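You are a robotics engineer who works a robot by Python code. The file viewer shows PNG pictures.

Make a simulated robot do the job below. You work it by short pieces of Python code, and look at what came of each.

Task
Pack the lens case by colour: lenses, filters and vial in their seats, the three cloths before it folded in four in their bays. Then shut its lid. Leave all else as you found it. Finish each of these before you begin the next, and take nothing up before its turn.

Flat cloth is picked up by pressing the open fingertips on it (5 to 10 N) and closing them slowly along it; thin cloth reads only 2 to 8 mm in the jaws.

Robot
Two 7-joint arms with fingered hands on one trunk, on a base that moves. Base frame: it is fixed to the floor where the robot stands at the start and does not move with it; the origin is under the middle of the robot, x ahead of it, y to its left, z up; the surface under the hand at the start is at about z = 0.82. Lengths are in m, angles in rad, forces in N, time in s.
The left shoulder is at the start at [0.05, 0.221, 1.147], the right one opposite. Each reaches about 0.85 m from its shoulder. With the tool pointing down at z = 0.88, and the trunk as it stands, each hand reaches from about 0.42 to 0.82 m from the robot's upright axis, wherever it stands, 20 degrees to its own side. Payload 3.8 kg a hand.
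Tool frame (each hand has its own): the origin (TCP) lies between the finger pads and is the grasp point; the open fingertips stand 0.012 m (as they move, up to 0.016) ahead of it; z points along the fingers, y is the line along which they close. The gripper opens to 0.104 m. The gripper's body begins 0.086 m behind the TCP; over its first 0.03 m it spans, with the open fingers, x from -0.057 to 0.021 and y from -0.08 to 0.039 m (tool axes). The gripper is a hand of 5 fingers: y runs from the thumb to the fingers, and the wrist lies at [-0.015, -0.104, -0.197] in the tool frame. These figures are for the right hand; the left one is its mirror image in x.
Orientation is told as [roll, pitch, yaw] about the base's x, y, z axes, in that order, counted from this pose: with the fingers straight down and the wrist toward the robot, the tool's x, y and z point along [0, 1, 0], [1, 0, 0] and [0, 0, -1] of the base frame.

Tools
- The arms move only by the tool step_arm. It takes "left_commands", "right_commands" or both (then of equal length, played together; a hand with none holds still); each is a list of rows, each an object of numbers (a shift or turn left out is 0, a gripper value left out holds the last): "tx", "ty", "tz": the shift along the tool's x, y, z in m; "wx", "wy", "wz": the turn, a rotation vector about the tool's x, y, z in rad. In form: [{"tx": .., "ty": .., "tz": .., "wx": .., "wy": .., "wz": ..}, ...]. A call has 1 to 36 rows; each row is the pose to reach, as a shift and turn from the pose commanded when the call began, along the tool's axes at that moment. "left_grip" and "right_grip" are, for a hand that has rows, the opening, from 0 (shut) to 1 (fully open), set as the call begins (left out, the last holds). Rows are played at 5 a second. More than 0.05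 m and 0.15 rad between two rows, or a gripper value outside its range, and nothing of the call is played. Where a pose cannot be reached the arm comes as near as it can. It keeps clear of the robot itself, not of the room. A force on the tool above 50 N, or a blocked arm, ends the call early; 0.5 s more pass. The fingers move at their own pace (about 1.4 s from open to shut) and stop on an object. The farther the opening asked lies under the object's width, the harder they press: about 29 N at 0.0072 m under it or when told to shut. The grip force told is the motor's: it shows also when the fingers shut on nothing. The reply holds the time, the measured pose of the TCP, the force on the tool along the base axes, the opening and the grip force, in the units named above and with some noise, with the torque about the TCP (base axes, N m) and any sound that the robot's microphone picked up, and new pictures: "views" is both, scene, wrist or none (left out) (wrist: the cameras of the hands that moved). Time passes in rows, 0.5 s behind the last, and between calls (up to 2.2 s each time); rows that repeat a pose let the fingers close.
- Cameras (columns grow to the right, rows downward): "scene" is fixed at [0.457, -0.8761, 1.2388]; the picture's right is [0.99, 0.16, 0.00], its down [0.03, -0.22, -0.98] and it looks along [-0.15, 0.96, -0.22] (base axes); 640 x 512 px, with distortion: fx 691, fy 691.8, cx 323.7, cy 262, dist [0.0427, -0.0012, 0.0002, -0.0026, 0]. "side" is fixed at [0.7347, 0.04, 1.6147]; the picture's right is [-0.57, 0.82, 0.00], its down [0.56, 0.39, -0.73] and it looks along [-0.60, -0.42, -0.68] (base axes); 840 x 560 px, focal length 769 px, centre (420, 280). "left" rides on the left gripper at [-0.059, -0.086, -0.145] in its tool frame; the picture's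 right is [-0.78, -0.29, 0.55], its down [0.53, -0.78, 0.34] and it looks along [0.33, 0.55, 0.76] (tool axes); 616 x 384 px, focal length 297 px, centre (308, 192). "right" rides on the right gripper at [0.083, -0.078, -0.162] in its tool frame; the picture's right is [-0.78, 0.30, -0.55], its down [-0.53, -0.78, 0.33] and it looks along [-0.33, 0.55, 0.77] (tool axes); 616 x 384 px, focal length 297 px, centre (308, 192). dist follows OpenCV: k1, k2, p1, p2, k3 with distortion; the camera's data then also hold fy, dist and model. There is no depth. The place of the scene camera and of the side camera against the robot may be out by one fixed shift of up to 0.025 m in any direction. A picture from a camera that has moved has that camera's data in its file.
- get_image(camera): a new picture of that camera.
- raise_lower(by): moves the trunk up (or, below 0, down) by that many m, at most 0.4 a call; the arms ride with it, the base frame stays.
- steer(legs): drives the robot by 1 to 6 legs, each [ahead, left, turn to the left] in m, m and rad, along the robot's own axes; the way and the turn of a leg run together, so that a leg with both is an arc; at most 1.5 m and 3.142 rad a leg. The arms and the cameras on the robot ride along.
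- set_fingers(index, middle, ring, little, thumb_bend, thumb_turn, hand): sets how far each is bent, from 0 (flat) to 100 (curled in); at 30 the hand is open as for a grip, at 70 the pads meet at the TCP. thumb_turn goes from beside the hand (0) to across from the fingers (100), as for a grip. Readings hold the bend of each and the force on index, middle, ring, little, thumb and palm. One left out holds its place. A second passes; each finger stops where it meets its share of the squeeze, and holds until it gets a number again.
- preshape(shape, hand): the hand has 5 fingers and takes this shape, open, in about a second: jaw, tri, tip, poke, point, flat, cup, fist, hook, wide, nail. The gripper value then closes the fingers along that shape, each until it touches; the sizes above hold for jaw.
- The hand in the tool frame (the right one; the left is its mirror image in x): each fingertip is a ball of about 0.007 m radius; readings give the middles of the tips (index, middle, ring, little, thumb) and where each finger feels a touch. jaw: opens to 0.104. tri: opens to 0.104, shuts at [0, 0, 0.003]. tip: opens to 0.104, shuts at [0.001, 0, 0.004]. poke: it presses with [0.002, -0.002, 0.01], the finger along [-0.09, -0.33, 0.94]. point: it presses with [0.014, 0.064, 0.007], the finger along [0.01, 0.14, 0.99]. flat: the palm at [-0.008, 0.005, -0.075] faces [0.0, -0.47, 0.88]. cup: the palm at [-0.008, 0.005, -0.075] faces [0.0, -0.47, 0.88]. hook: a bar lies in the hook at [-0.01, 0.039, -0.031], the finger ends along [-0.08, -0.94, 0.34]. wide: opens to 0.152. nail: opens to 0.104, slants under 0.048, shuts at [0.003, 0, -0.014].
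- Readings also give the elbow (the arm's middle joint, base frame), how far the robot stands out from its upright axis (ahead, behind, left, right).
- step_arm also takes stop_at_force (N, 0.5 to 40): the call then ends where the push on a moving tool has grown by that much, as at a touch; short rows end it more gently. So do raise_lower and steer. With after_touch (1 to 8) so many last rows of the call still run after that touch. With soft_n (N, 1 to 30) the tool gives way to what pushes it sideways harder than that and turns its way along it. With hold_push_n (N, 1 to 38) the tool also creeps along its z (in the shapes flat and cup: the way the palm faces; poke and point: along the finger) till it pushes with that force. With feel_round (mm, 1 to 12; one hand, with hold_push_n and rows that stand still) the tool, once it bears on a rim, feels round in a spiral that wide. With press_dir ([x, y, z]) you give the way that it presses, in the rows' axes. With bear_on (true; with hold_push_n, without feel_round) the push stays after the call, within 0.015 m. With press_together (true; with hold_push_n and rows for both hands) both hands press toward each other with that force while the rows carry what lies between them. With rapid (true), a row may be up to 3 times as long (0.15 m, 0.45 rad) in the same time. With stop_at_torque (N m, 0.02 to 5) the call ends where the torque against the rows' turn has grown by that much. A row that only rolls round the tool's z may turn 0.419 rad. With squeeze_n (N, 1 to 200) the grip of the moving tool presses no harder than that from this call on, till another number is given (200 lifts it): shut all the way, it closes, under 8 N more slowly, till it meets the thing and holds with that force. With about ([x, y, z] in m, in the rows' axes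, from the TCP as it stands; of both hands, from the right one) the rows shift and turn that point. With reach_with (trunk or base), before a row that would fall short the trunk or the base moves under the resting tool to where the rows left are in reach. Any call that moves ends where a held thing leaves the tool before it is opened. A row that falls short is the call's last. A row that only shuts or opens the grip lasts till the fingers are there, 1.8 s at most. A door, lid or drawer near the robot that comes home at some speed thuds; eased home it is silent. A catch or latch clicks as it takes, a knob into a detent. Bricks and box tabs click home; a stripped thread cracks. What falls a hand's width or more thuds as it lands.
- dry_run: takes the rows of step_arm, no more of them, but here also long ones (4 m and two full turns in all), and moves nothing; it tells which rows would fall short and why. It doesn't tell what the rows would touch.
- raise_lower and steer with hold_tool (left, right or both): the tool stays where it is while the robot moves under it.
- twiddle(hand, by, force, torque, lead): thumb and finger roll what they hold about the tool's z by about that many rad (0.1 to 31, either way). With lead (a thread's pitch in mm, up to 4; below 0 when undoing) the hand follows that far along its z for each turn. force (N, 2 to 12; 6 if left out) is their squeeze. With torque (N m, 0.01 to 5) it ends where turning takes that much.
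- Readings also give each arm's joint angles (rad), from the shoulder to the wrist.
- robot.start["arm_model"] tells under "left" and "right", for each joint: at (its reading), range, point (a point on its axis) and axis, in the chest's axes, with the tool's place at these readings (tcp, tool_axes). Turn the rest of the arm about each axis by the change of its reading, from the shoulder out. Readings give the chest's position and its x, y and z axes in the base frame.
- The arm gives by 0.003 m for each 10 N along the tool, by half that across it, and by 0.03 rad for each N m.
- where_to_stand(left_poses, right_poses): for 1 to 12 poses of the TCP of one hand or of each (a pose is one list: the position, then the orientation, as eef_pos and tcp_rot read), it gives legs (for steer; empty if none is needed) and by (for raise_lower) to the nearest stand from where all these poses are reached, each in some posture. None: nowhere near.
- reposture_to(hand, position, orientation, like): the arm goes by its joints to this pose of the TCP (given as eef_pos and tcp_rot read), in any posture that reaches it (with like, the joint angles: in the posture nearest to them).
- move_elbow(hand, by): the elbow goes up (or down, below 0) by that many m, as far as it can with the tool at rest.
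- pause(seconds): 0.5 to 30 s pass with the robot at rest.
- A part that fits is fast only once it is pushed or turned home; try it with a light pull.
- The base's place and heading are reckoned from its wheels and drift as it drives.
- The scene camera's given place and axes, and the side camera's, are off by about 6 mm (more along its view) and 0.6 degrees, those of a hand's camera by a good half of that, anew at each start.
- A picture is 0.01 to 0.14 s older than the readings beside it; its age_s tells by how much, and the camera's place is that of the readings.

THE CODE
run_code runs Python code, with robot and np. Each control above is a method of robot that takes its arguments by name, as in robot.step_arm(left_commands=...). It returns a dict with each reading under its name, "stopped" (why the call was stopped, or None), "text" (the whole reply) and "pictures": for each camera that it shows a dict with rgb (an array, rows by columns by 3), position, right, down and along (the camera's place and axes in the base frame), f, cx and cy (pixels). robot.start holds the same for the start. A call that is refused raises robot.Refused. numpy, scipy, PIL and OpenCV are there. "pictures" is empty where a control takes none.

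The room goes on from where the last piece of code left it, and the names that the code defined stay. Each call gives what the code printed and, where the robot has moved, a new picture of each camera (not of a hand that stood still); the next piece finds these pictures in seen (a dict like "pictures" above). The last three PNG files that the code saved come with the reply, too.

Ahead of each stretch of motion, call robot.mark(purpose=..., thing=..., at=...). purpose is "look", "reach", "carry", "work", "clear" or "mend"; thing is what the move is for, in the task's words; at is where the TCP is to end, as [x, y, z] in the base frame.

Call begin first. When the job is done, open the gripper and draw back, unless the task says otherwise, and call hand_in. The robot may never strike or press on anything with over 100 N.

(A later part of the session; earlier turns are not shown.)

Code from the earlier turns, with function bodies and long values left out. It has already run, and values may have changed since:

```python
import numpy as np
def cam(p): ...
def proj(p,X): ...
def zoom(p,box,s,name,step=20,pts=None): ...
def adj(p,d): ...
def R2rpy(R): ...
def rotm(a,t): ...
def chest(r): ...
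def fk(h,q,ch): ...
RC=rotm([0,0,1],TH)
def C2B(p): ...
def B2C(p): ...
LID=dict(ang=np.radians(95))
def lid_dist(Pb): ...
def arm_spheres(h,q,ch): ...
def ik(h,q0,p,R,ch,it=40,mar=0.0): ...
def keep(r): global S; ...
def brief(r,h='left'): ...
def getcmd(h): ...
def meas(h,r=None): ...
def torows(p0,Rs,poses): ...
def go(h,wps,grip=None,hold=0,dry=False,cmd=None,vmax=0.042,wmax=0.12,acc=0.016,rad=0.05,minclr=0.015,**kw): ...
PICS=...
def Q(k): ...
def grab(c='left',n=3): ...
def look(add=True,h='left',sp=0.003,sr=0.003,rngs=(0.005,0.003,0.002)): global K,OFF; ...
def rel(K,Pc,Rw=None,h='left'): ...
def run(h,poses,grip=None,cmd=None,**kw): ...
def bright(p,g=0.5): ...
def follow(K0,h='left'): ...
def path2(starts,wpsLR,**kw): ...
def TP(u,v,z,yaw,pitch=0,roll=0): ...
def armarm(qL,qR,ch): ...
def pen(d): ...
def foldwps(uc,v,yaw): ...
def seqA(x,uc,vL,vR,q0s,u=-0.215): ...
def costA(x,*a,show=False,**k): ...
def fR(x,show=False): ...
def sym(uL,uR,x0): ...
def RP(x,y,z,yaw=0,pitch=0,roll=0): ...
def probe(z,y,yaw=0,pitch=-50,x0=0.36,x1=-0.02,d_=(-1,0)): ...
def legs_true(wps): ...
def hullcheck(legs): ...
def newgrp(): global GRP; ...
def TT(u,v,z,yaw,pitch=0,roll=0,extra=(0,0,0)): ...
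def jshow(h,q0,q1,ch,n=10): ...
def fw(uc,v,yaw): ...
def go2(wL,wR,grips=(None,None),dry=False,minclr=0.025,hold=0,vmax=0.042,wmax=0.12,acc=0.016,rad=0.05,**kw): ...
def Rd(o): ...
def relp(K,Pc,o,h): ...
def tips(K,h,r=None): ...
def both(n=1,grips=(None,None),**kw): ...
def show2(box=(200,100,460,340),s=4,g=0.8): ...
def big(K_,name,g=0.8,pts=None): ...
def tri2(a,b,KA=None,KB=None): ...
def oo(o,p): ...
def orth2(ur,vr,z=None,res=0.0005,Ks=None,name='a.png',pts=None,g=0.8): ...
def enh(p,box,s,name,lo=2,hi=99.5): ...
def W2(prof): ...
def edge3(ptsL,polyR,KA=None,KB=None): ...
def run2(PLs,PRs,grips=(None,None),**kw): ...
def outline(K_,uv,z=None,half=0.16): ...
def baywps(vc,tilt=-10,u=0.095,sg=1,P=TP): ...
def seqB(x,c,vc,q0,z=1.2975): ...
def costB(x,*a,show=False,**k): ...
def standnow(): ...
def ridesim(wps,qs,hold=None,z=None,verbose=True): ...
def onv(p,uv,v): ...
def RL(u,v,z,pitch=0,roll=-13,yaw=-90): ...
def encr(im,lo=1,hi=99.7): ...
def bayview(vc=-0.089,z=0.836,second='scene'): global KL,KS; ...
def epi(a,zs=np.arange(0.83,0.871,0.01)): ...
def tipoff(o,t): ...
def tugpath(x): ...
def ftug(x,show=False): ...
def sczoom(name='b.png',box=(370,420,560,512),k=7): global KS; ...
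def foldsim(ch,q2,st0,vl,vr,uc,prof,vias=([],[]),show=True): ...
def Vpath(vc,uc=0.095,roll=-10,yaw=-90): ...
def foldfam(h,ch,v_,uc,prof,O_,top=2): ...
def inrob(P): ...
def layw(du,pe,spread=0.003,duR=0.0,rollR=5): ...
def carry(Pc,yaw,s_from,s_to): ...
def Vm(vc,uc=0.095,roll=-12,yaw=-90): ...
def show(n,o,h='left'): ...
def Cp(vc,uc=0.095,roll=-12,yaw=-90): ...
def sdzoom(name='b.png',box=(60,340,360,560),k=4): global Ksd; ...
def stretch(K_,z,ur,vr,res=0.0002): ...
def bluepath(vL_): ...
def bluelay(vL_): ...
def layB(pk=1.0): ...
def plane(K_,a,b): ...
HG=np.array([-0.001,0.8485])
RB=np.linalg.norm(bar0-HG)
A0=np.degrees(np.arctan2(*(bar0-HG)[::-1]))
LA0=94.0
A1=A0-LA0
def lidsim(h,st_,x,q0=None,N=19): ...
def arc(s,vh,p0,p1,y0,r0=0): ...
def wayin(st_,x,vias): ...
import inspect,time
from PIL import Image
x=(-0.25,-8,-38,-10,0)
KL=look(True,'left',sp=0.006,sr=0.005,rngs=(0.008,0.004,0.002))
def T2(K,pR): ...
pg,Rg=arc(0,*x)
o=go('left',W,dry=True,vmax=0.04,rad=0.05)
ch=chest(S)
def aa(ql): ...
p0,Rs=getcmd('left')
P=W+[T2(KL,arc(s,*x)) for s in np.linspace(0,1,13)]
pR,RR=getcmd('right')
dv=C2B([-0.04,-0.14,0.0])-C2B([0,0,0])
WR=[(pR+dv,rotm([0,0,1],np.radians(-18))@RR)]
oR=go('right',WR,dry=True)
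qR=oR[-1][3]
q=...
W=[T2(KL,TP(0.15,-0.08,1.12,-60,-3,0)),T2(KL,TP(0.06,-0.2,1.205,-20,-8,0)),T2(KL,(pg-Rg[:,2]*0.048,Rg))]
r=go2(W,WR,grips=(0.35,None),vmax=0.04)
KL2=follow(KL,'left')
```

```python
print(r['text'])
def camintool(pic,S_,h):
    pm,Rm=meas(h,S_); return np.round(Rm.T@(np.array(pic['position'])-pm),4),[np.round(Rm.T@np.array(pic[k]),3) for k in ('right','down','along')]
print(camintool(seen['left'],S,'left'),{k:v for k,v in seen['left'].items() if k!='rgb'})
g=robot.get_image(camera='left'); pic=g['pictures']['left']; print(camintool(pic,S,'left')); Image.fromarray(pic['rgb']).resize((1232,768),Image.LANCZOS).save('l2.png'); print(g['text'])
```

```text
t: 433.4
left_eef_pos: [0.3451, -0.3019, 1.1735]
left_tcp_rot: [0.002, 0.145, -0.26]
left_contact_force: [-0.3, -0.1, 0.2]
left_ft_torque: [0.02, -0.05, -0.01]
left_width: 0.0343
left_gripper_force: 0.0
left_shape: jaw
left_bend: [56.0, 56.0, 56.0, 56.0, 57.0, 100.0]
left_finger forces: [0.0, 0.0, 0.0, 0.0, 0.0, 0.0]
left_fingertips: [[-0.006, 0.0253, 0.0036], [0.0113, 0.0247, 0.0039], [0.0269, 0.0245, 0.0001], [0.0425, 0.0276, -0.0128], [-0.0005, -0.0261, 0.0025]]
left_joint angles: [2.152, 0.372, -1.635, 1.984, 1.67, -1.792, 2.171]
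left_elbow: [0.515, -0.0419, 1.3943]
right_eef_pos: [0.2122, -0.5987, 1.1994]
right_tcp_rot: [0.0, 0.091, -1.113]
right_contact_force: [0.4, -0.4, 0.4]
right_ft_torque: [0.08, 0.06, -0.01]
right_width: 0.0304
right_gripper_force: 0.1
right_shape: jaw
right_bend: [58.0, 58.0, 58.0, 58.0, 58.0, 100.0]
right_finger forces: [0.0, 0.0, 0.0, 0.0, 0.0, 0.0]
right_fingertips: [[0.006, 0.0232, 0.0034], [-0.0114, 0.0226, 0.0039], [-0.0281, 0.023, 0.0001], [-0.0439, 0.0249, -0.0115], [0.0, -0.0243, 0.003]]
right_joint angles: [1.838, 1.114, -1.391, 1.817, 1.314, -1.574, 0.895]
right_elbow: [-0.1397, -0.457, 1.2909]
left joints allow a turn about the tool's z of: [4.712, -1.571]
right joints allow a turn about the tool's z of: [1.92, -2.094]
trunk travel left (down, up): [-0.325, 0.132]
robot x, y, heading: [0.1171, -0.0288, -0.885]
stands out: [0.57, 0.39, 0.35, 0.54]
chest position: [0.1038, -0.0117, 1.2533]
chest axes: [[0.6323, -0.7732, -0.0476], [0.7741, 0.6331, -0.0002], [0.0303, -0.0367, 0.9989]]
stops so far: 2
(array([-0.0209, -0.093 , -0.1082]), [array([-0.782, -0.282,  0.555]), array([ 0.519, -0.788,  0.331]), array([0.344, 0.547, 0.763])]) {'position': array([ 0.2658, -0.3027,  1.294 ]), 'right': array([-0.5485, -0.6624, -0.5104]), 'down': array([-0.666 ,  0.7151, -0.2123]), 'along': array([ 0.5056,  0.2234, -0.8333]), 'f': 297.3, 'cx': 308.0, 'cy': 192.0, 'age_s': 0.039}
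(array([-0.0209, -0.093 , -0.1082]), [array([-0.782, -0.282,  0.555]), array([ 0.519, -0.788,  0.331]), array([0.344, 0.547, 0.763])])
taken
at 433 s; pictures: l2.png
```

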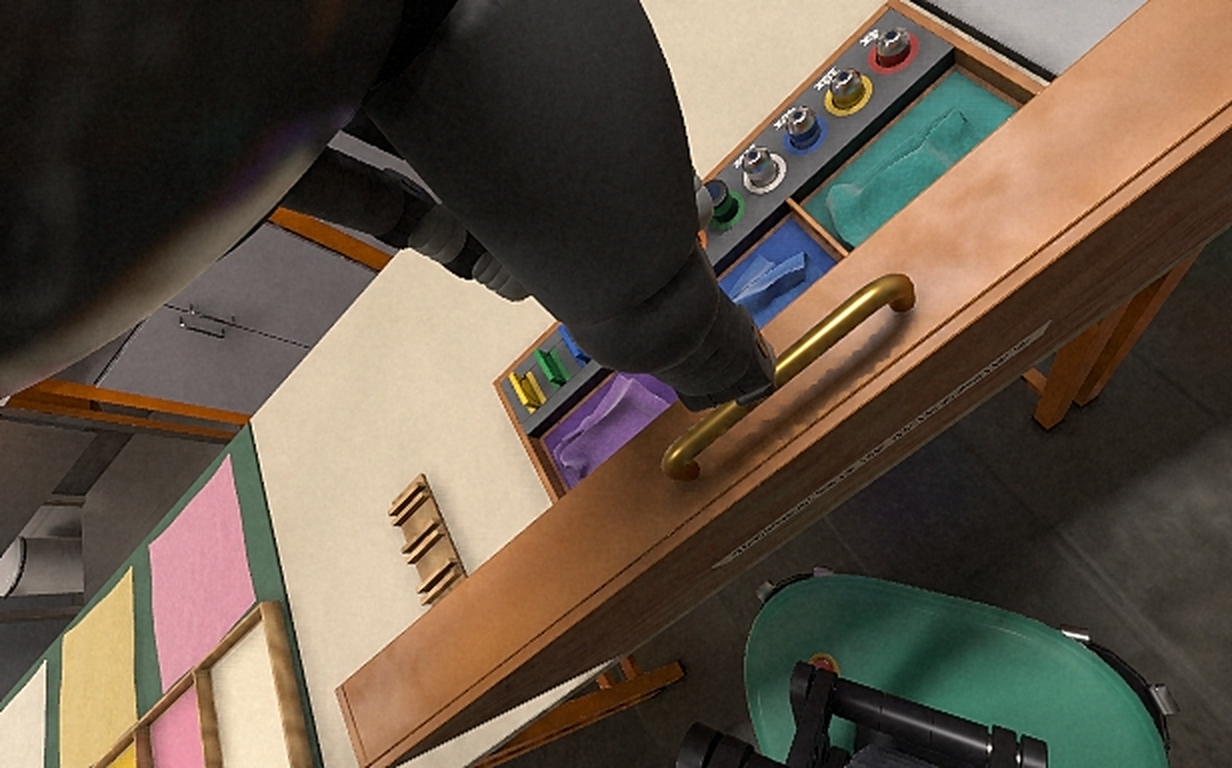

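```python
print(camintool(KL['p'],KL['S'],'left'))
lst=[k for k in globals() if isinstance(globals()[k],list) and len(globals()[k])>10 and isinstance(globals()[k][0],dict) and 'p' in globals()[k][0]]; print(lst)
for n in lst:
    for K_ in globals()[n]:
        if K_.get('cam') in ('left','right') and 'S' in K_:
            c=camintool(K_['p'],K_['S'],K_['cam'])[0]
            if abs(c[2]+(0.145 if K_['cam']=='left' else 0.162))>0.006: print(n,K_['cam'],K_['S']['t'],c,K_['S'][K_['cam']+'_joint angles'])
```

```text
(array([-0.0727, -0.0872, -0.1597]), [array([-0.779, -0.293,  0.554]), array([ 0.534, -0.774,  0.341]), array([0.329, 0.561, 0.759])])
['PICS']
PICS left 22.8 [-0.0532 -0.0899 -0.1389] [1.005, 0.953, -1.618, 1.742, 0.398, -1.016, 1.571]
PICS left 25.0 [-0.0533 -0.0887 -0.1377] [0.955, 0.902, -1.62, 1.649, 0.361, -0.965, 1.592]
PICS left 30.0 [-0.0588 -0.1008 -0.154 ] [1.381, 2.028, -2.346, 1.878, -0.253, -0.003, 1.552]
PICS left 39.8 [-0.0549 -0.1066 -0.1536] [0.183, 1.272, -0.873, 2.007, 0.239, -0.911, 1.447]
PICS left 42.1 [-0.0571 -0.1051 -0.1542] [0.175, 1.199, -0.89, 1.929, 0.182, -0.895, 1.44]
PICS left 48.6 [-0.0486 -0.1124 -0.1527] [-0.403, 1.768, -1.239, 2.037, -1.541, -0.679, 2.66]
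PICS left 56.0 [-0.0699 -0.0891 -0.1564] [0.707, 0.422, -1.026, 1.134, 0.312, -0.883, 0.92]
PICS left 58.6 [-0.0694 -0.0881 -0.1556] [0.698, 0.363, -1.03, 0.997, 0.283, -0.791, 0.925]
PICS left 65.6 [-0.0598 -0.1011 -0.1559] [-0.019, 1.717, -1.84, 2.039, -1.627, -0.857, 2.599]
PICS left 73.0 [-0.0669 -0.0909 -0.1545] [0.665, 0.56, -1.086, 1.321, 0.26, -0.986, 1.176]
PICS left 75.3 [-0.0659 -0.0895 -0.1525] [0.663, 0.513, -1.121, 1.211, 0.23, -0.918, 1.213]
PICS left 84.1 [-0.0663 -0.0929 -0.1557] [0.691, 0.607, -1.068, 1.431, 0.3, -1.079, 1.166]
PICS left 88.3 [-0.059  -0.1018 -0.1556] [-0.202, 1.717, -1.78, 1.869, -1.824, -0.977, 2.756]
PICS left 104.4 [-0.0497 -0.1096 -0.151 ] [-0.187, 1.656, -1.471, 2.297, -0.873, -1.019, 2.41]
PICS left 111.2 [-0.0673 -0.0925 -0.1558] [0.586, 0.55, -1.031, 1.44, 0.169, -1.114, 1.25]
PICS left 113.7 [-0.0672 -0.091  -0.1545] [0.569, 0.501, -1.042, 1.332, 0.126, -1.037, 1.271]
PICS left 119.7 [-0.0407 -0.1006 -0.1342] [0.192, 1.773, -1.543, 1.948, -0.204, -0.728, 2.717]
PICS left 126.5 [-0.0543 -0.0855 -0.1374] [0.691, 0.574, -1.218, 1.464, 0.225, -1.449, 1.812]
PICS left 128.9 [-0.053  -0.0822 -0.1331] [0.696, 0.464, -1.243, 1.283, 0.194, -1.415, 1.789]
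PICS left 134.0 [-0.0423 -0.1026 -0.137 ] [0.077, 1.689, -1.435, 2.185, -0.236, -1.011, 2.594]
PICS left 141.4 [-0.0644 -0.0962 -0.1569] [-0.271, 1.3, -0.443, 1.787, 1.607, -0.389, -0.766]
PICS left 143.9 [-0.0693 -0.0912 -0.1585] [-0.257, 1.183, -0.435, 1.682, 1.703, -0.421, -0.981]
PICS left 150.4 [-0.0421 -0.1018 -0.1368] [-0.054, 1.644, -1.407, 2.271, -0.321, -1.161, 2.644]
PICS left 157.7 [-0.0677 -0.0926 -0.1581] [-0.077, 1.227, -0.571, 1.763, 1.461, -0.457, -0.625]
PICS left 157.7 [-0.0677 -0.0926 -0.1581] [-0.077, 1.227, -0.571, 1.763, 1.461, -0.457, -0.625]
PICS left 159.7 [-0.0701 -0.0903 -0.1586] [-0.077, 1.185, -0.572, 1.717, 1.506, -0.445, -0.724]
PICS left 161.5 [-0.0704 -0.09   -0.1584] [-0.077, 1.182, -0.571, 1.714, 1.51, -0.443, -0.731]
PICS left 163.0 [-0.0685 -0.0922 -0.1578] [-0.094, 1.203, -0.583, 1.754, 1.375, -0.391, -0.623]
PICS left 165.2 [-0.07   -0.0901 -0.1588] [-0.08, 1.15, -0.6, 1.695, 1.398, -0.387, -0.691]
PICS left 171.1 [-0.0363 -0.1077 -0.1352] [-0.099, 1.719, -1.182, 2.077, -0.15, -0.869, 2.566]
PICS left 177.7 [-0.0713 -0.089  -0.1588] [0.311, 1.216, -0.963, 1.721, 1.381, -0.429, -0.447]
PICS left 178.6 [-0.0741 -0.0862 -0.1598] [0.307, 1.185, -0.948, 1.649, 1.578, -0.454, -0.642]
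PICS left 180.7 [-0.0754 -0.0849 -0.1599] [0.293, 1.129, -0.949, 1.58, 1.6, -0.442, -0.709]
PICS left 191.1 [-0.0617 -0.1    -0.1557] [0.379, 0.951, -1.037, 1.827, 0.152, -1.1, 1.468]
PICS left 191.9 [-0.062  -0.0998 -0.1558] [0.377, 0.93, -1.042, 1.799, 0.138, -1.087, 1.471]
PICS left 193.8 [-0.0628 -0.0994 -0.1557] [0.382, 0.895, -1.079, 1.726, 0.105, -1.042, 1.497]
PICS left 200.0 [-0.0593 -0.1029 -0.1547] [0.485, 1.091, -0.962, 2.086, 0.351, -1.288, 1.401]
PICS right 200.0 [ 0.0928 -0.078  -0.1757] [0.442, 1.716, 0.185, 1.855, 1.71, -1.506, 0.311]
PICS left 204.9 [-0.0554 -0.1067 -0.1538] [0.15, 0.908, -0.539, 2.112, 0.239, -1.363, 1.169]
PICS left 210.6 [-0.0774 -0.0833 -0.1611] [0.803, 0.305, -0.775, 0.97, 0.719, -0.817, 0.084]
PICS left 244.0 [-0.0577 -0.103  -0.1552] [0.073, 1.382, -0.356, 1.611, 1.285, -0.637, 0.117]
PICS right 244.0 [ 0.0684 -0.0601 -0.139 ] [2.1, 1.012, -1.901, 1.848, 1.363, -1.168, 0.892]
PICS right 291.6 [ 0.0748 -0.0599 -0.1457] [2.1, 1.012, -1.901, 1.848, 1.363, -1.168, 0.89]
PICS left 291.6 [-0.0561 -0.1045 -0.1557] [-0.92, 0.955, 0.572, 2.089, 1.918, -0.908, -1.107]
PICS left 296.9 [-0.0726 -0.0886 -0.1591] [0.911, 0.613, -0.738, 1.466, 0.813, -1.175, 0.356]
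PICS right 330.5 [ 0.0675 -0.0588 -0.1374] [2.241, 0.894, -1.915, 1.78, 1.499, -1.196, 0.852]
PICS left 352.1 [-0.0727 -0.0872 -0.1595] [1.103, 1.365, -1.058, 1.976, 1.885, -1.08, -0.466]
PICS left 355.5 [-0.0743 -0.0874 -0.1598] [1.103, 1.365, -1.059, 1.976, 1.887, -1.08, -0.468]
PICS right 355.5 [ 0.0683 -0.062  -0.1387] [2.241, 0.894, -1.915, 1.782, 1.499, -1.196, 0.852]
PICS left 363.8 [-0.078  -0.0821 -0.1611] [0.812, 1.037, -1.346, 1.962, 1.255, -0.426, -0.152]
PICS left 369.9 [-0.0735 -0.0865 -0.1597] [1.065, 1.025, -1.215, 1.984, 1.449, -0.927, -0.065]
PICS right 369.9 [ 0.0722 -0.0656 -0.1473] [2.239, 0.894, -1.916, 1.782, 1.497, -1.194, 0.853]
PICS left 373.6 [-0.0485 -0.087  -0.1321] [1.593, 0.564, -1.81, 1.342, 1.154, -0.771, 0.897]
PICS left 383.0 [-0.0457 -0.086  -0.1286] [1.578, 0.709, -1.822, 1.724, 0.897, -0.897, 1.248]
PICS left 406.3 [-0.0757 -0.0845 -0.1601] [1.36, 0.986, -1.501, 1.166, 2.051, -0.972, -1.016]
PICS left 418.5 [-0.0716 -0.0892 -0.1587] [1.344, 1.421, -1.52, 2.311, 1.578, -0.735, -0.096]
PICS left 423.7 [-0.0827 -0.0772 -0.1628] [1.264, 1.787, -2.019, 2.135, 2.456, -0.443, -1.541]
PICS left 429.7 [-0.0727 -0.0872 -0.1597] [1.194, 1.906, -1.527, 2.196, 2.094, -0.794, -0.876]
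at 433 s; pictures: none, as the robot has not moved
```

```python
import cv2
KL=look(True,'left',sp=0.005,sr=0.005,rngs=(0.008,0.004,0.002))
KS=dict(p=adj(grab('scene',3),PICS[5]['d']),d=np.zeros(6))
def ov(p,box,k,pts,name):
    im=cv2.resize(bright(p,0.8)['rgb'][box[1]:box[3],box[0]:box[2]] if isinstance(bright(p,0.8),dict) else p['rgb'][box[1]:box[3],box[0]:box[2]],None,fx=k,fy=k,interpolation=cv2.INTER_CUBIC).copy()
    for X,rad,col in pts:
        uv=proj(p,np.array([X]))[0]; c,Rc=cam(p); rr=p['f']*rad/((X-c)@Rc[2])
        cv2.circle(im,(int((uv[0]-box[0]+0.5)*k),int((uv[1]-box[1]+0.5)*k)),max(2,int(rr*k)),col,1)
    Image.fromarray(im).save(name)
def model(K,ang=None):
    a=np.radians(A0 if ang is None else ang); pt,Rt=K['tool']
    P=[(C2B([HG[0]+RB*np.cos(a),v,HG[1]+RB*np.sin(a)]),0.00375,(0,255,255)) for v in (-0.215,-0.252,-0.29)]
    return P+[(pt+Rt@np.array(t),0.007,(255,0,0)) for t in S['left_fingertips']]
ov(Q(KS),(230,140,390,310),6,model(KL),'a.png'); ov(Q(KL),(290,100,490,270),5,model(KL),'b.png')
```

```text
pnp n 132 med res 0.09 px d [ -5.9  -8.8   8.1  -7.2 -10.8 -19.1] sd [2.3 0.9 1.5 1.  4.8 1.2]
true tcp [-0.0318 -0.2561  1.1764] true-told [ -2.9 -10.7   2.9] tool z in case [-0.135   0.0232 -0.9906]
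at 433 s; pictures: a.png, b.png
```

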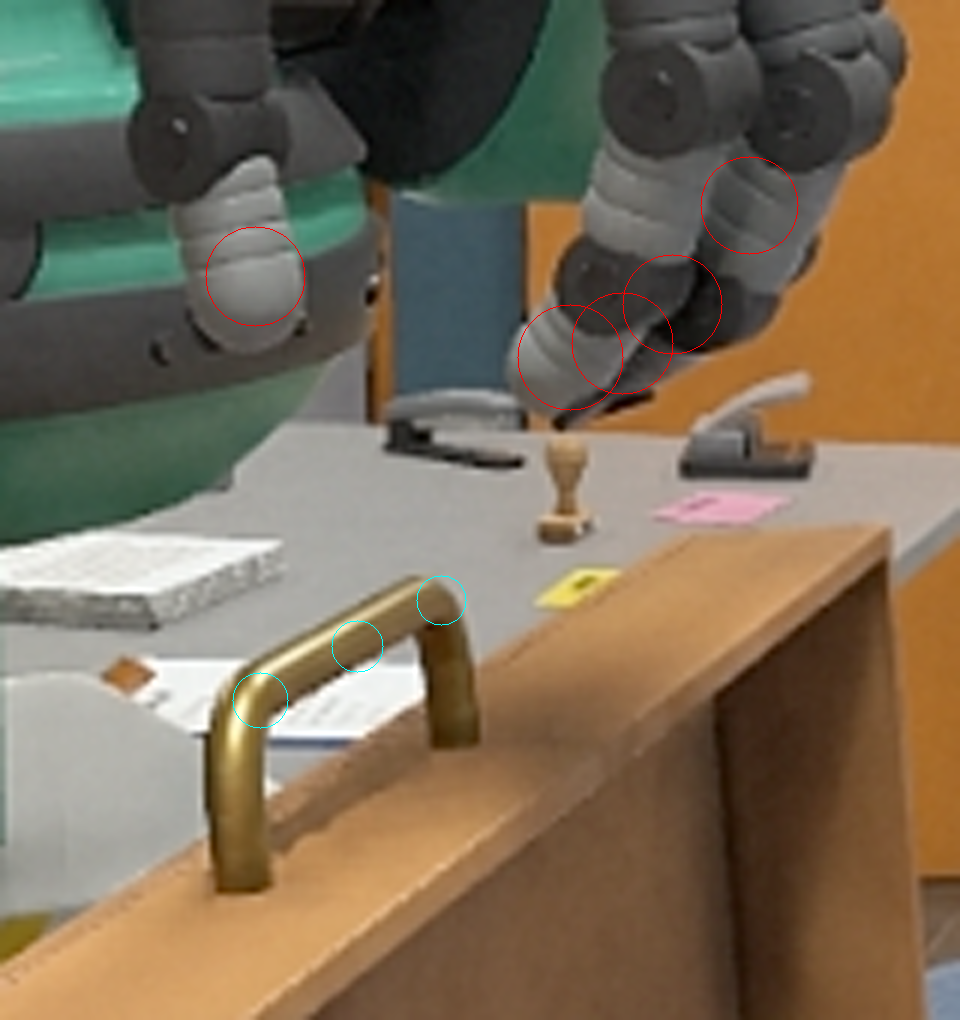

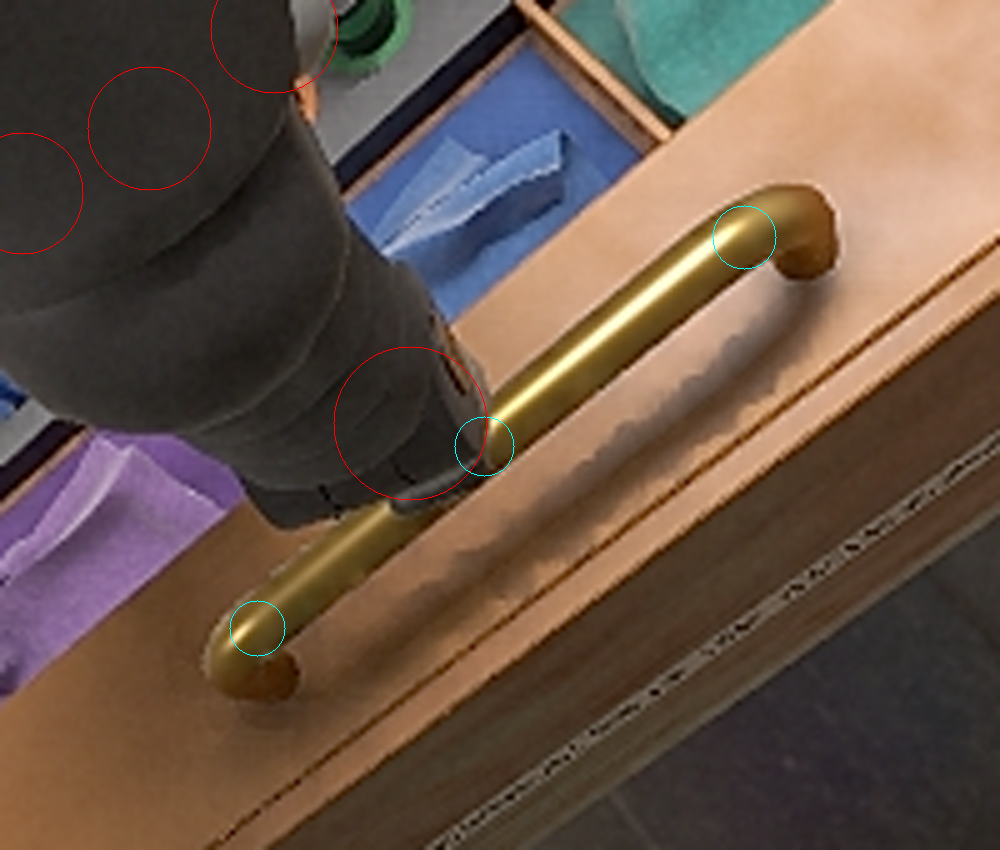

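```python
COR=np.array([0.0,0,0.002])   # case-frame correction added to the told targets (scene camera: hand 2 mm lower than the hand camera says)
def lidpose(s,dr=0.0,dep=0.002):
    p,R=arc(s,*x); a=np.radians(A0+(A1-A0)*s)
    return rel(KL,B2C(p+R[:,2]*dep)+COR+dr*np.array([np.cos(a),0,np.sin(a)]),R,'left')
r=go('left',[lidpose(0)],minclr=-1,vmax=0.022,acc=0.01)
robot.mark(purpose='reach',thing='handle of the lid',at=[float(a) for a in lidpose(0)[0]])
r=keep(robot.step_arm(left_commands=[{'tx':0.0}],left_grip=0.0,squeeze_n=14)); brief(r,'left'); print(r['left_fingertips'],r['left_finger forces'],r['left_ft_torque'])
KS=dict(p=adj(grab('scene',3),PICS[5]['d']),d=np.zeros(6)); K2=follow(KL,'left'); ov(Q(KS),(210,160,370,330),6,model(K2),'a.png')
```

```text
t 435.4 stop None | uvz [-0.0412 -0.24    1.1237] rot [0.003, 0.147, -0.27] F [-0.7, -0.6, 0.6] w 0.0343 g 0.0
   q [2.147, 0.342, -1.745, 2.068, 1.639, -1.681, 2.265] elbow [0.104 0.026 1.391] lid clr 0.019(40) chest [0.1035, -0.012, 1.2534]
   sim q [ 2.09   0.35  -1.699  2.069  1.603 -1.728  2.271] rows 5
t 437.9 stop None | uvz [-0.0414 -0.2393  1.1229] rot [0.005, 0.147, -0.272] F [-1.3, 0.1, -2.6] w 0.0021 g 13.9
   q [2.147, 0.344, -1.745, 2.072, 1.637, -1.679, 2.265] elbow [0.104 0.026 1.391] lid clr 0.018(40) chest [0.1037, -0.0125, 1.2533]
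[[-0.0061, 0.0065, 0.0042], [0.0106, 0.005, 0.0026], [0.0271, 0.0023, 0.0007], [0.0435, 0.0046, -0.0119], [-0.0007, -0.0097, 0.0028]] [6.5, 3.3, 3.1, 0.0, 11.0, 0.0] [0.02, -0.04, -0.06]
at 438 s; pictures: scene, left, side, a.png
```

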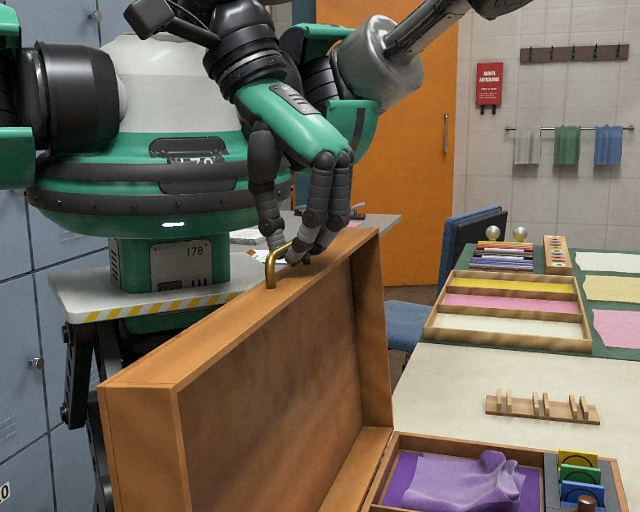

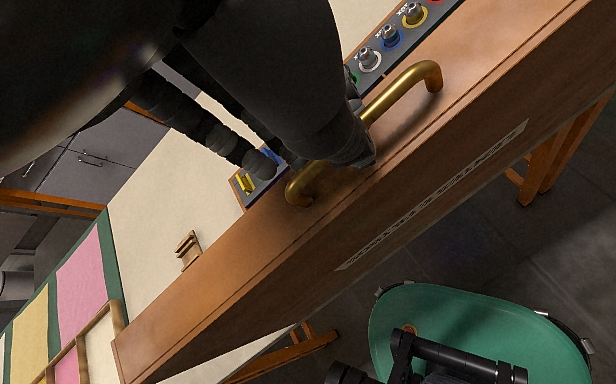

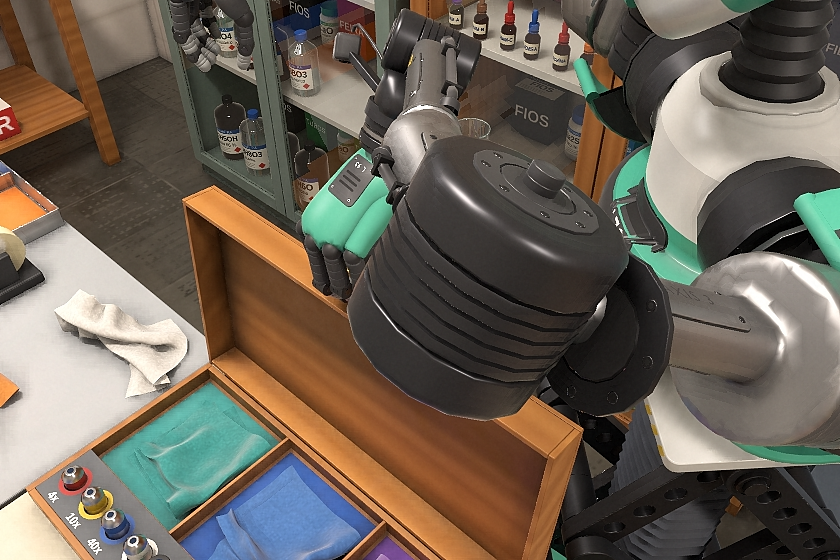

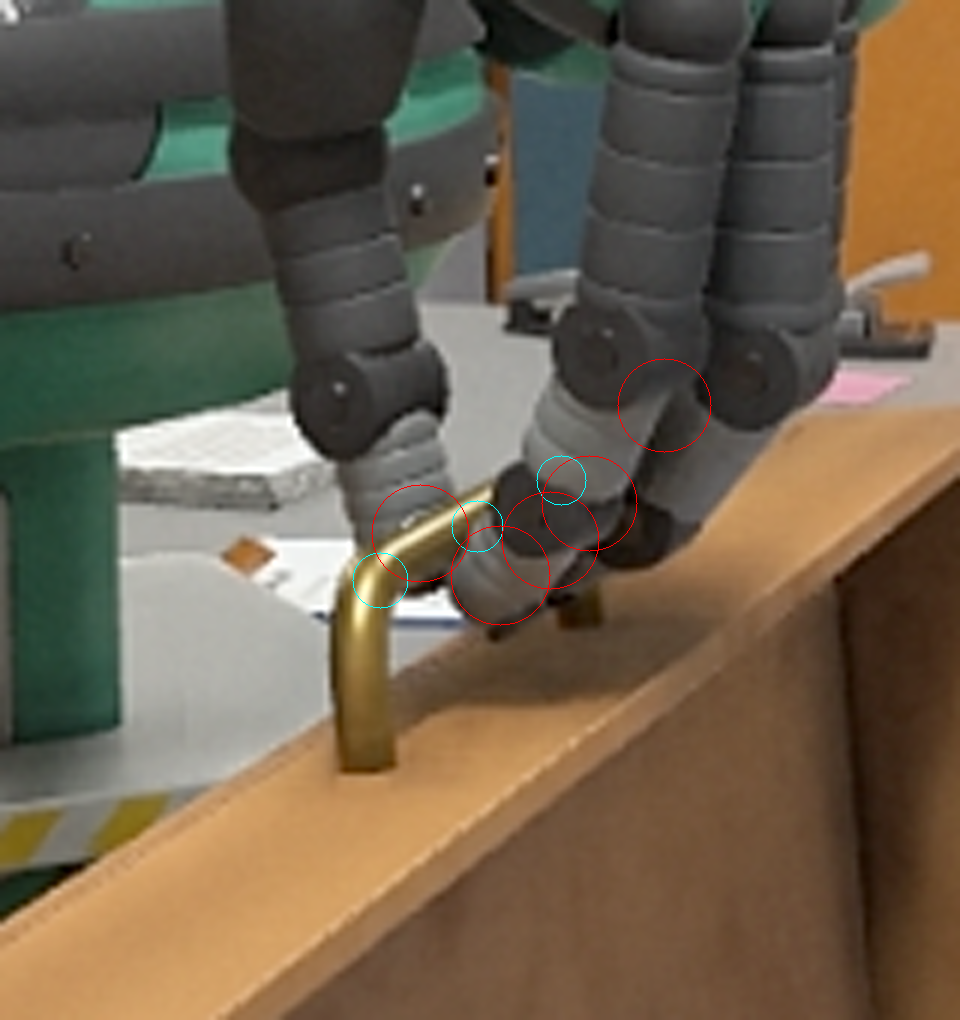

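```python
def arcrows(s0,s1,n,dr0=0,dr1=0):
    k=np.arange(n); v=np.minimum(1,np.minimum(k+0.7,n-k-0.3)/2.5); f=np.cumsum(v)/v.sum()
    return [lidpose(s0+(s1-s0)*a,dr0+(dr1-dr0)*a) for a in f]
def radial(r,s):
    a=np.radians(A0+(A1-A0)*s); Fc=RC.T@np.array(r['left_contact_force']); print('F case',np.round(Fc,1),'radial %.1f tang(closing) %.1f'%(Fc@[np.cos(a),0,np.sin(a)],Fc@[np.sin(a),0,-np.cos(a)]),r['left_fingertips'],r['left_finger forces'])
P=arcrows(0,0.45,10); p0,Rs=getcmd('left'); print(robot.dry_run(left_commands=torows(p0,Rs,P+[lidpose(s) for s in np.linspace(0.5,1.01,11)]))['text'].split('\n')[0])
robot.mark(purpose='work',thing='lid of the lens case',at=[float(a) for a in lidpose(1)[0]])
LID['ang']=np.radians(LA0*0.55); r=run('left',P); radial(r,0.45)
KS=dict(p=adj(grab('scene',3),PICS[5]['d']),d=np.zeros(6)); K2=follow(KL,'left'); ov(Q(KS),(440,200,640,400),5,model(K2,A0+(A1-A0)*0.45),'a.png')
```

```text
every row is in reach
t 440.4 stop None | uvz [ 0.1552 -0.2322  1.0807] rot [-0.044, 0.384, -0.281] F [-5.4, 1.6, -6.0] w 0.0018 g 13.9
   q [1.972, 0.749, -1.862, 1.768, 1.55, -1.447, 1.625] elbow [0.158 0.123 1.326] lid clr 0.022(43) chest [0.103, -0.0118, 1.2543]
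F case [-5.6  0.9 -6. ] radial -8.1 tang(closing) -1.3 [[-0.0052, 0.0067, 0.0031], [0.0106, 0.005, 0.0026], [0.0271, 0.0023, 0.0007], [0.0435, 0.0046, -0.0119], [0.0002, -0.0084, 0.0017]] [6.1, 2.5, 3.5, 0.0, 11.1, 0.0]
at 440 s; pictures: scene, left, side, a.png
```

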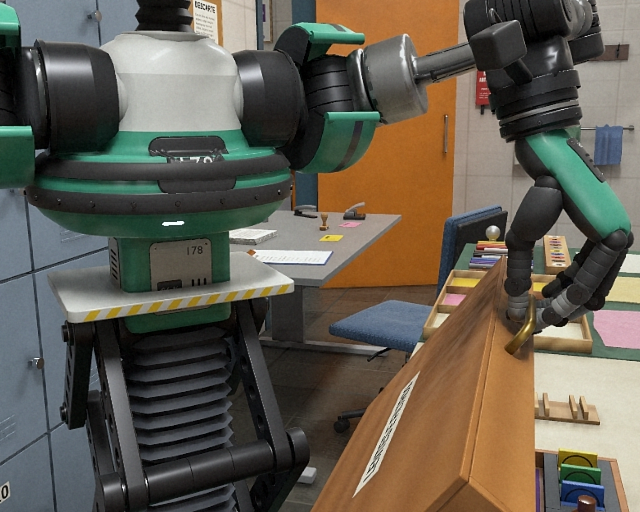

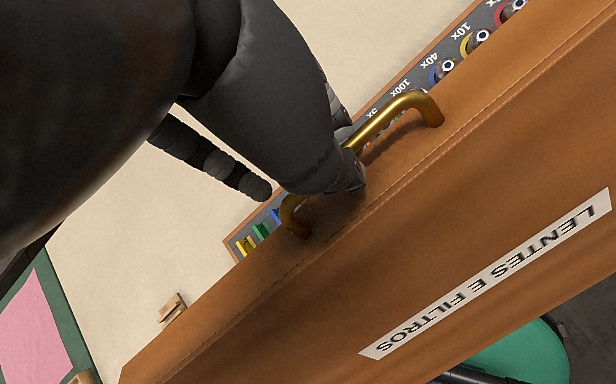

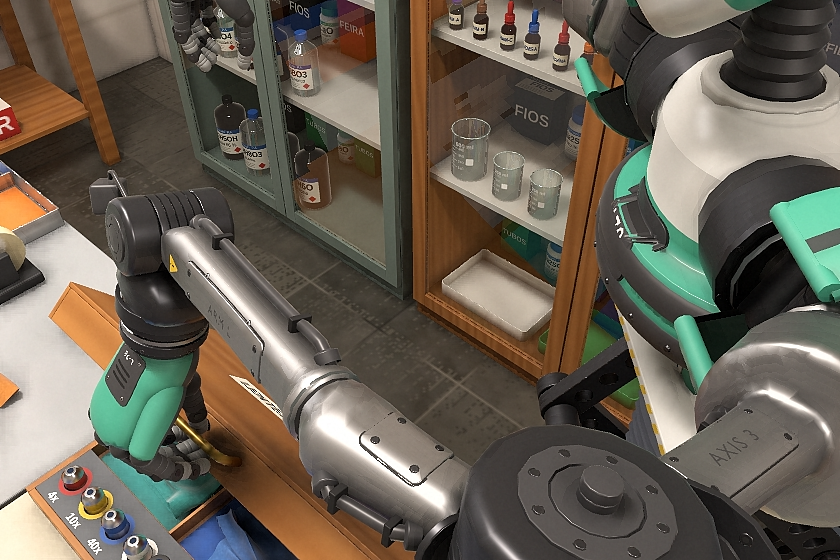

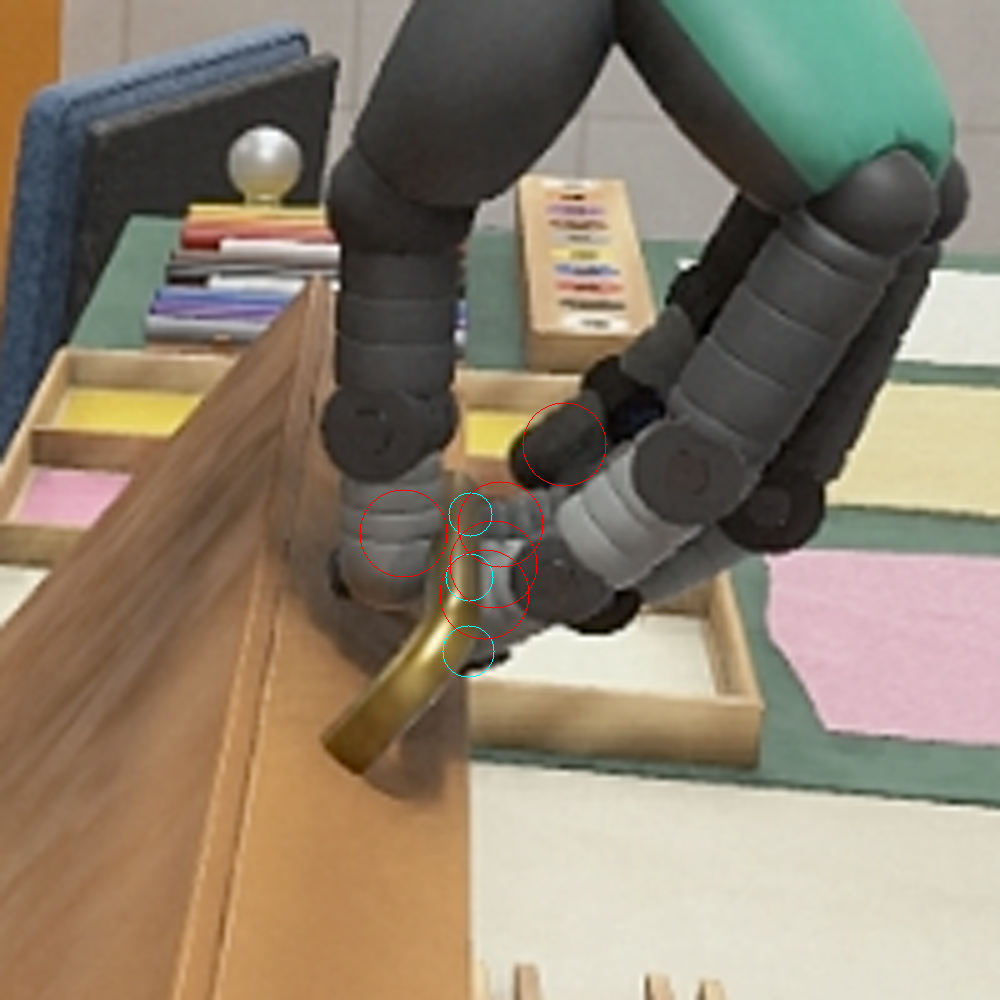

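```python
n=11; k=np.arange(n); v=np.minimum(1,np.minimum(k+0.7,n-k-0.3)/2.5); f=np.cumsum(v)/v.sum()
P=[lidpose(0.45+0.48*a,-0.0025*min(1,a/0.1)-0.002*a) for a in f]
LID['ang']=np.radians(LA0*0.07); r=run('left',P); radial(r,0.93)
KS=dict(p=adj(grab('scene',3),PICS[5]['d']),d=np.zeros(6)); K2=follow(KL,'left'); print(B2C(K2['tool'][0]))
```

```text
t 443.0 stop None | uvz [ 0.2706 -0.2281  0.9019] rot [-0.101, 0.625, -0.307] F [-2.8, -0.1, -0.6] w 0.0007 g 13.5
   q [1.534, 0.62, -1.855, 1.049, 1.707, -1.168, 1.051] elbow [0.158 0.079 1.222] lid clr 0.019(43) chest [0.1034, -0.012, 1.2534]
F case [-2.8 -0.5 -0.6] radial -2.8 tang(closing) 0.0 [[-0.0056, 0.0046, 0.003], [0.011, 0.002, 0.002], [0.0269, 0.0001, -0.0017], [0.0418, 0.0029, -0.0119], [0.0009, -0.0046, 0.0005]] [0.0, 0.1, 1.5, 0.1, 0.1, 0.0]
[ 0.26862525 -0.2460173   0.90873924]
at 443 s; pictures: scene, left, side
```

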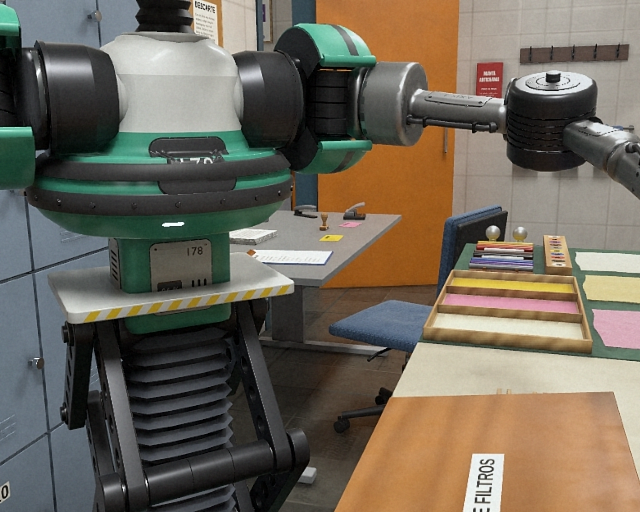

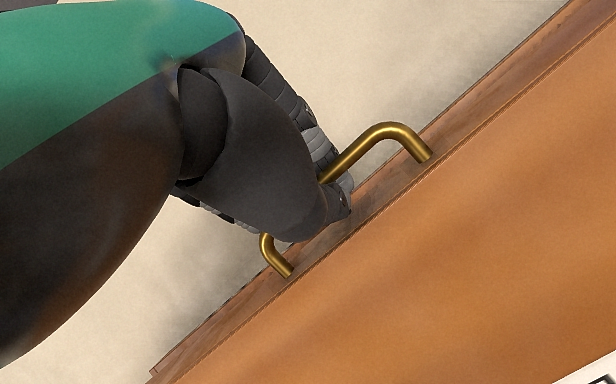

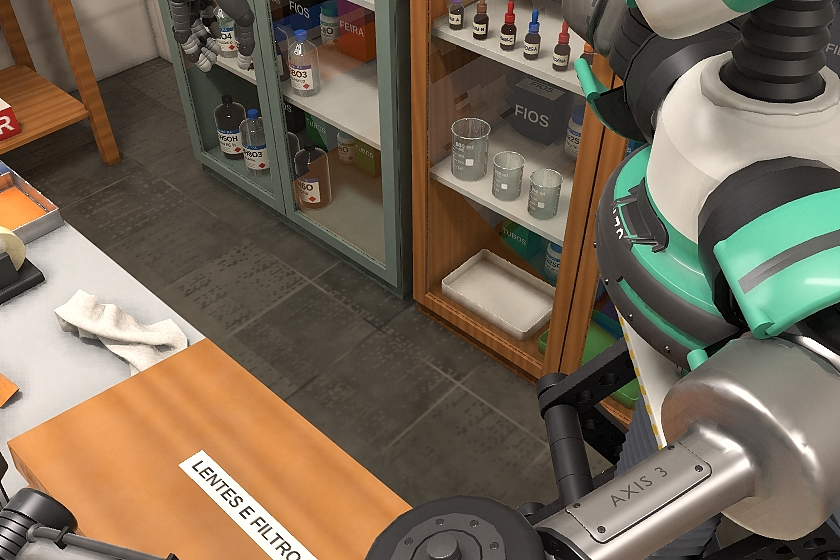

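```python
print(r['text'])
pic=Q(K2); ov(pic,(220,90,460,300),5,model(K2,A0+(A1-A0)*0.93),'b.png')
Ksd=None; sdzoom('c.png',(0,300,460,560),3)
# lid top corners at several angles over the side and scene pictures
def lidcorners(ang,t=0.042):
    a=np.radians(ang); out=[]
    for rr,v in ((0,0),(0.258,0),(0.258,-0.503),(0,-0.503)):
        out.append(C2B([HG[0]+rr*np.cos(a)-t*np.sin(a),v,HG[1]+rr*np.sin(a)+t*np.cos(a)]))
    return np.array(out)
for ang in (0,3,6.6,10): print(ang,np.round(proj(Q(KS),lidcorners(ang))[:2],1).tolist(),np.round(proj(Q(Ksd),lidcorners(ang))[2:],1).tolist())
zoom(Q(KS),(360,370,640,512),4,'a.png',20)
```

```text
t: 443.0
left_eef_pos: [0.6442, -0.3238, 0.9019]
left_tcp_rot: [-0.101, 0.625, -0.307]
left_contact_force: [-2.8, -0.1, -0.6]
left_ft_torque: [0.04, -0.09, -0.03]
left_width: 0.0007
left_gripper_force: 13.5
left_shape: jaw
left_bend: [71.0, 72.0, 72.0, 72.0, 69.0, 100.0]
left_finger forces: [0.0, 0.1, 1.5, 0.1, 0.1, 0.0]
left_fingertips: [[-0.0056, 0.0046, 0.003], [0.011, 0.002, 0.002], [0.0269, 0.0001, -0.0017], [0.0418, 0.0029, -0.0119], [0.0009, -0.0046, 0.0005]]
left_touch: [-, -, [0.027, -0.0021, -0.0065], -, -]
left_joint angles: [1.534, 0.62, -1.855, 1.049, 1.707, -1.168, 1.051]
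left_elbow: [0.573, -0.0049, 1.222]
right_eef_pos: [0.2117, -0.5989, 1.1991]
right_tcp_rot: [0.0, 0.091, -1.113]
right_contact_force: [0.3, -0.1, 0.7]
right_ft_torque: [0.05, 0.06, -0.03]
right_width: 0.0304
right_gripper_force: 0.1
right_shape: jaw
right_bend: [58.0, 58.0, 58.0, 58.0, 58.0, 100.0]
right_finger forces: [0.1, 0.1, 0.1, 0.0, 0.1, 0.0]
right_fingertips: [[0.006, 0.0232, 0.0034], [-0.0114, 0.0226, 0.0039], [-0.0281, 0.023, 0.0001], [-0.0439, 0.0249, -0.0115], [0.0, -0.0243, 0.003]]
right_joint angles: [1.838, 1.114, -1.391, 1.817, 1.314, -1.574, 0.895]
right_elbow: [-0.14, -0.4569, 1.2909]
left joints allow a turn about the tool's z of: [1.396, -0.698]
trunk travel left (down, up): [-0.325, 0.132]
robot x, y, heading: [0.1171, -0.0289, -0.885]
stands out: [0.64, 0.39, 0.44, 0.54]
chest position: [0.1034, -0.012, 1.2534]
chest axes: [[0.6323, -0.7733, -0.0474], [0.7741, 0.633, 0.0003], [0.0298, -0.0369, 0.9989]]
stops so far: 2
0 [[394.1, 398.9], [621.6, 425.0]] [[11.5, 465.4], [205.9, 338.7]]
3 [[392.3, 398.8], [620.1, 413.5]] [[9.3, 457.0], [207.4, 337.8]]
6.6 [[390.2, 398.7], [617.3, 399.7]] [[7.5, 446.2], [209.1, 336.9]]
10 [[388.2, 398.8], [613.7, 386.7]] [[6.7, 435.4], [210.7, 336.0]]
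at 443 s; pictures: b.png, c.png, a.png
```

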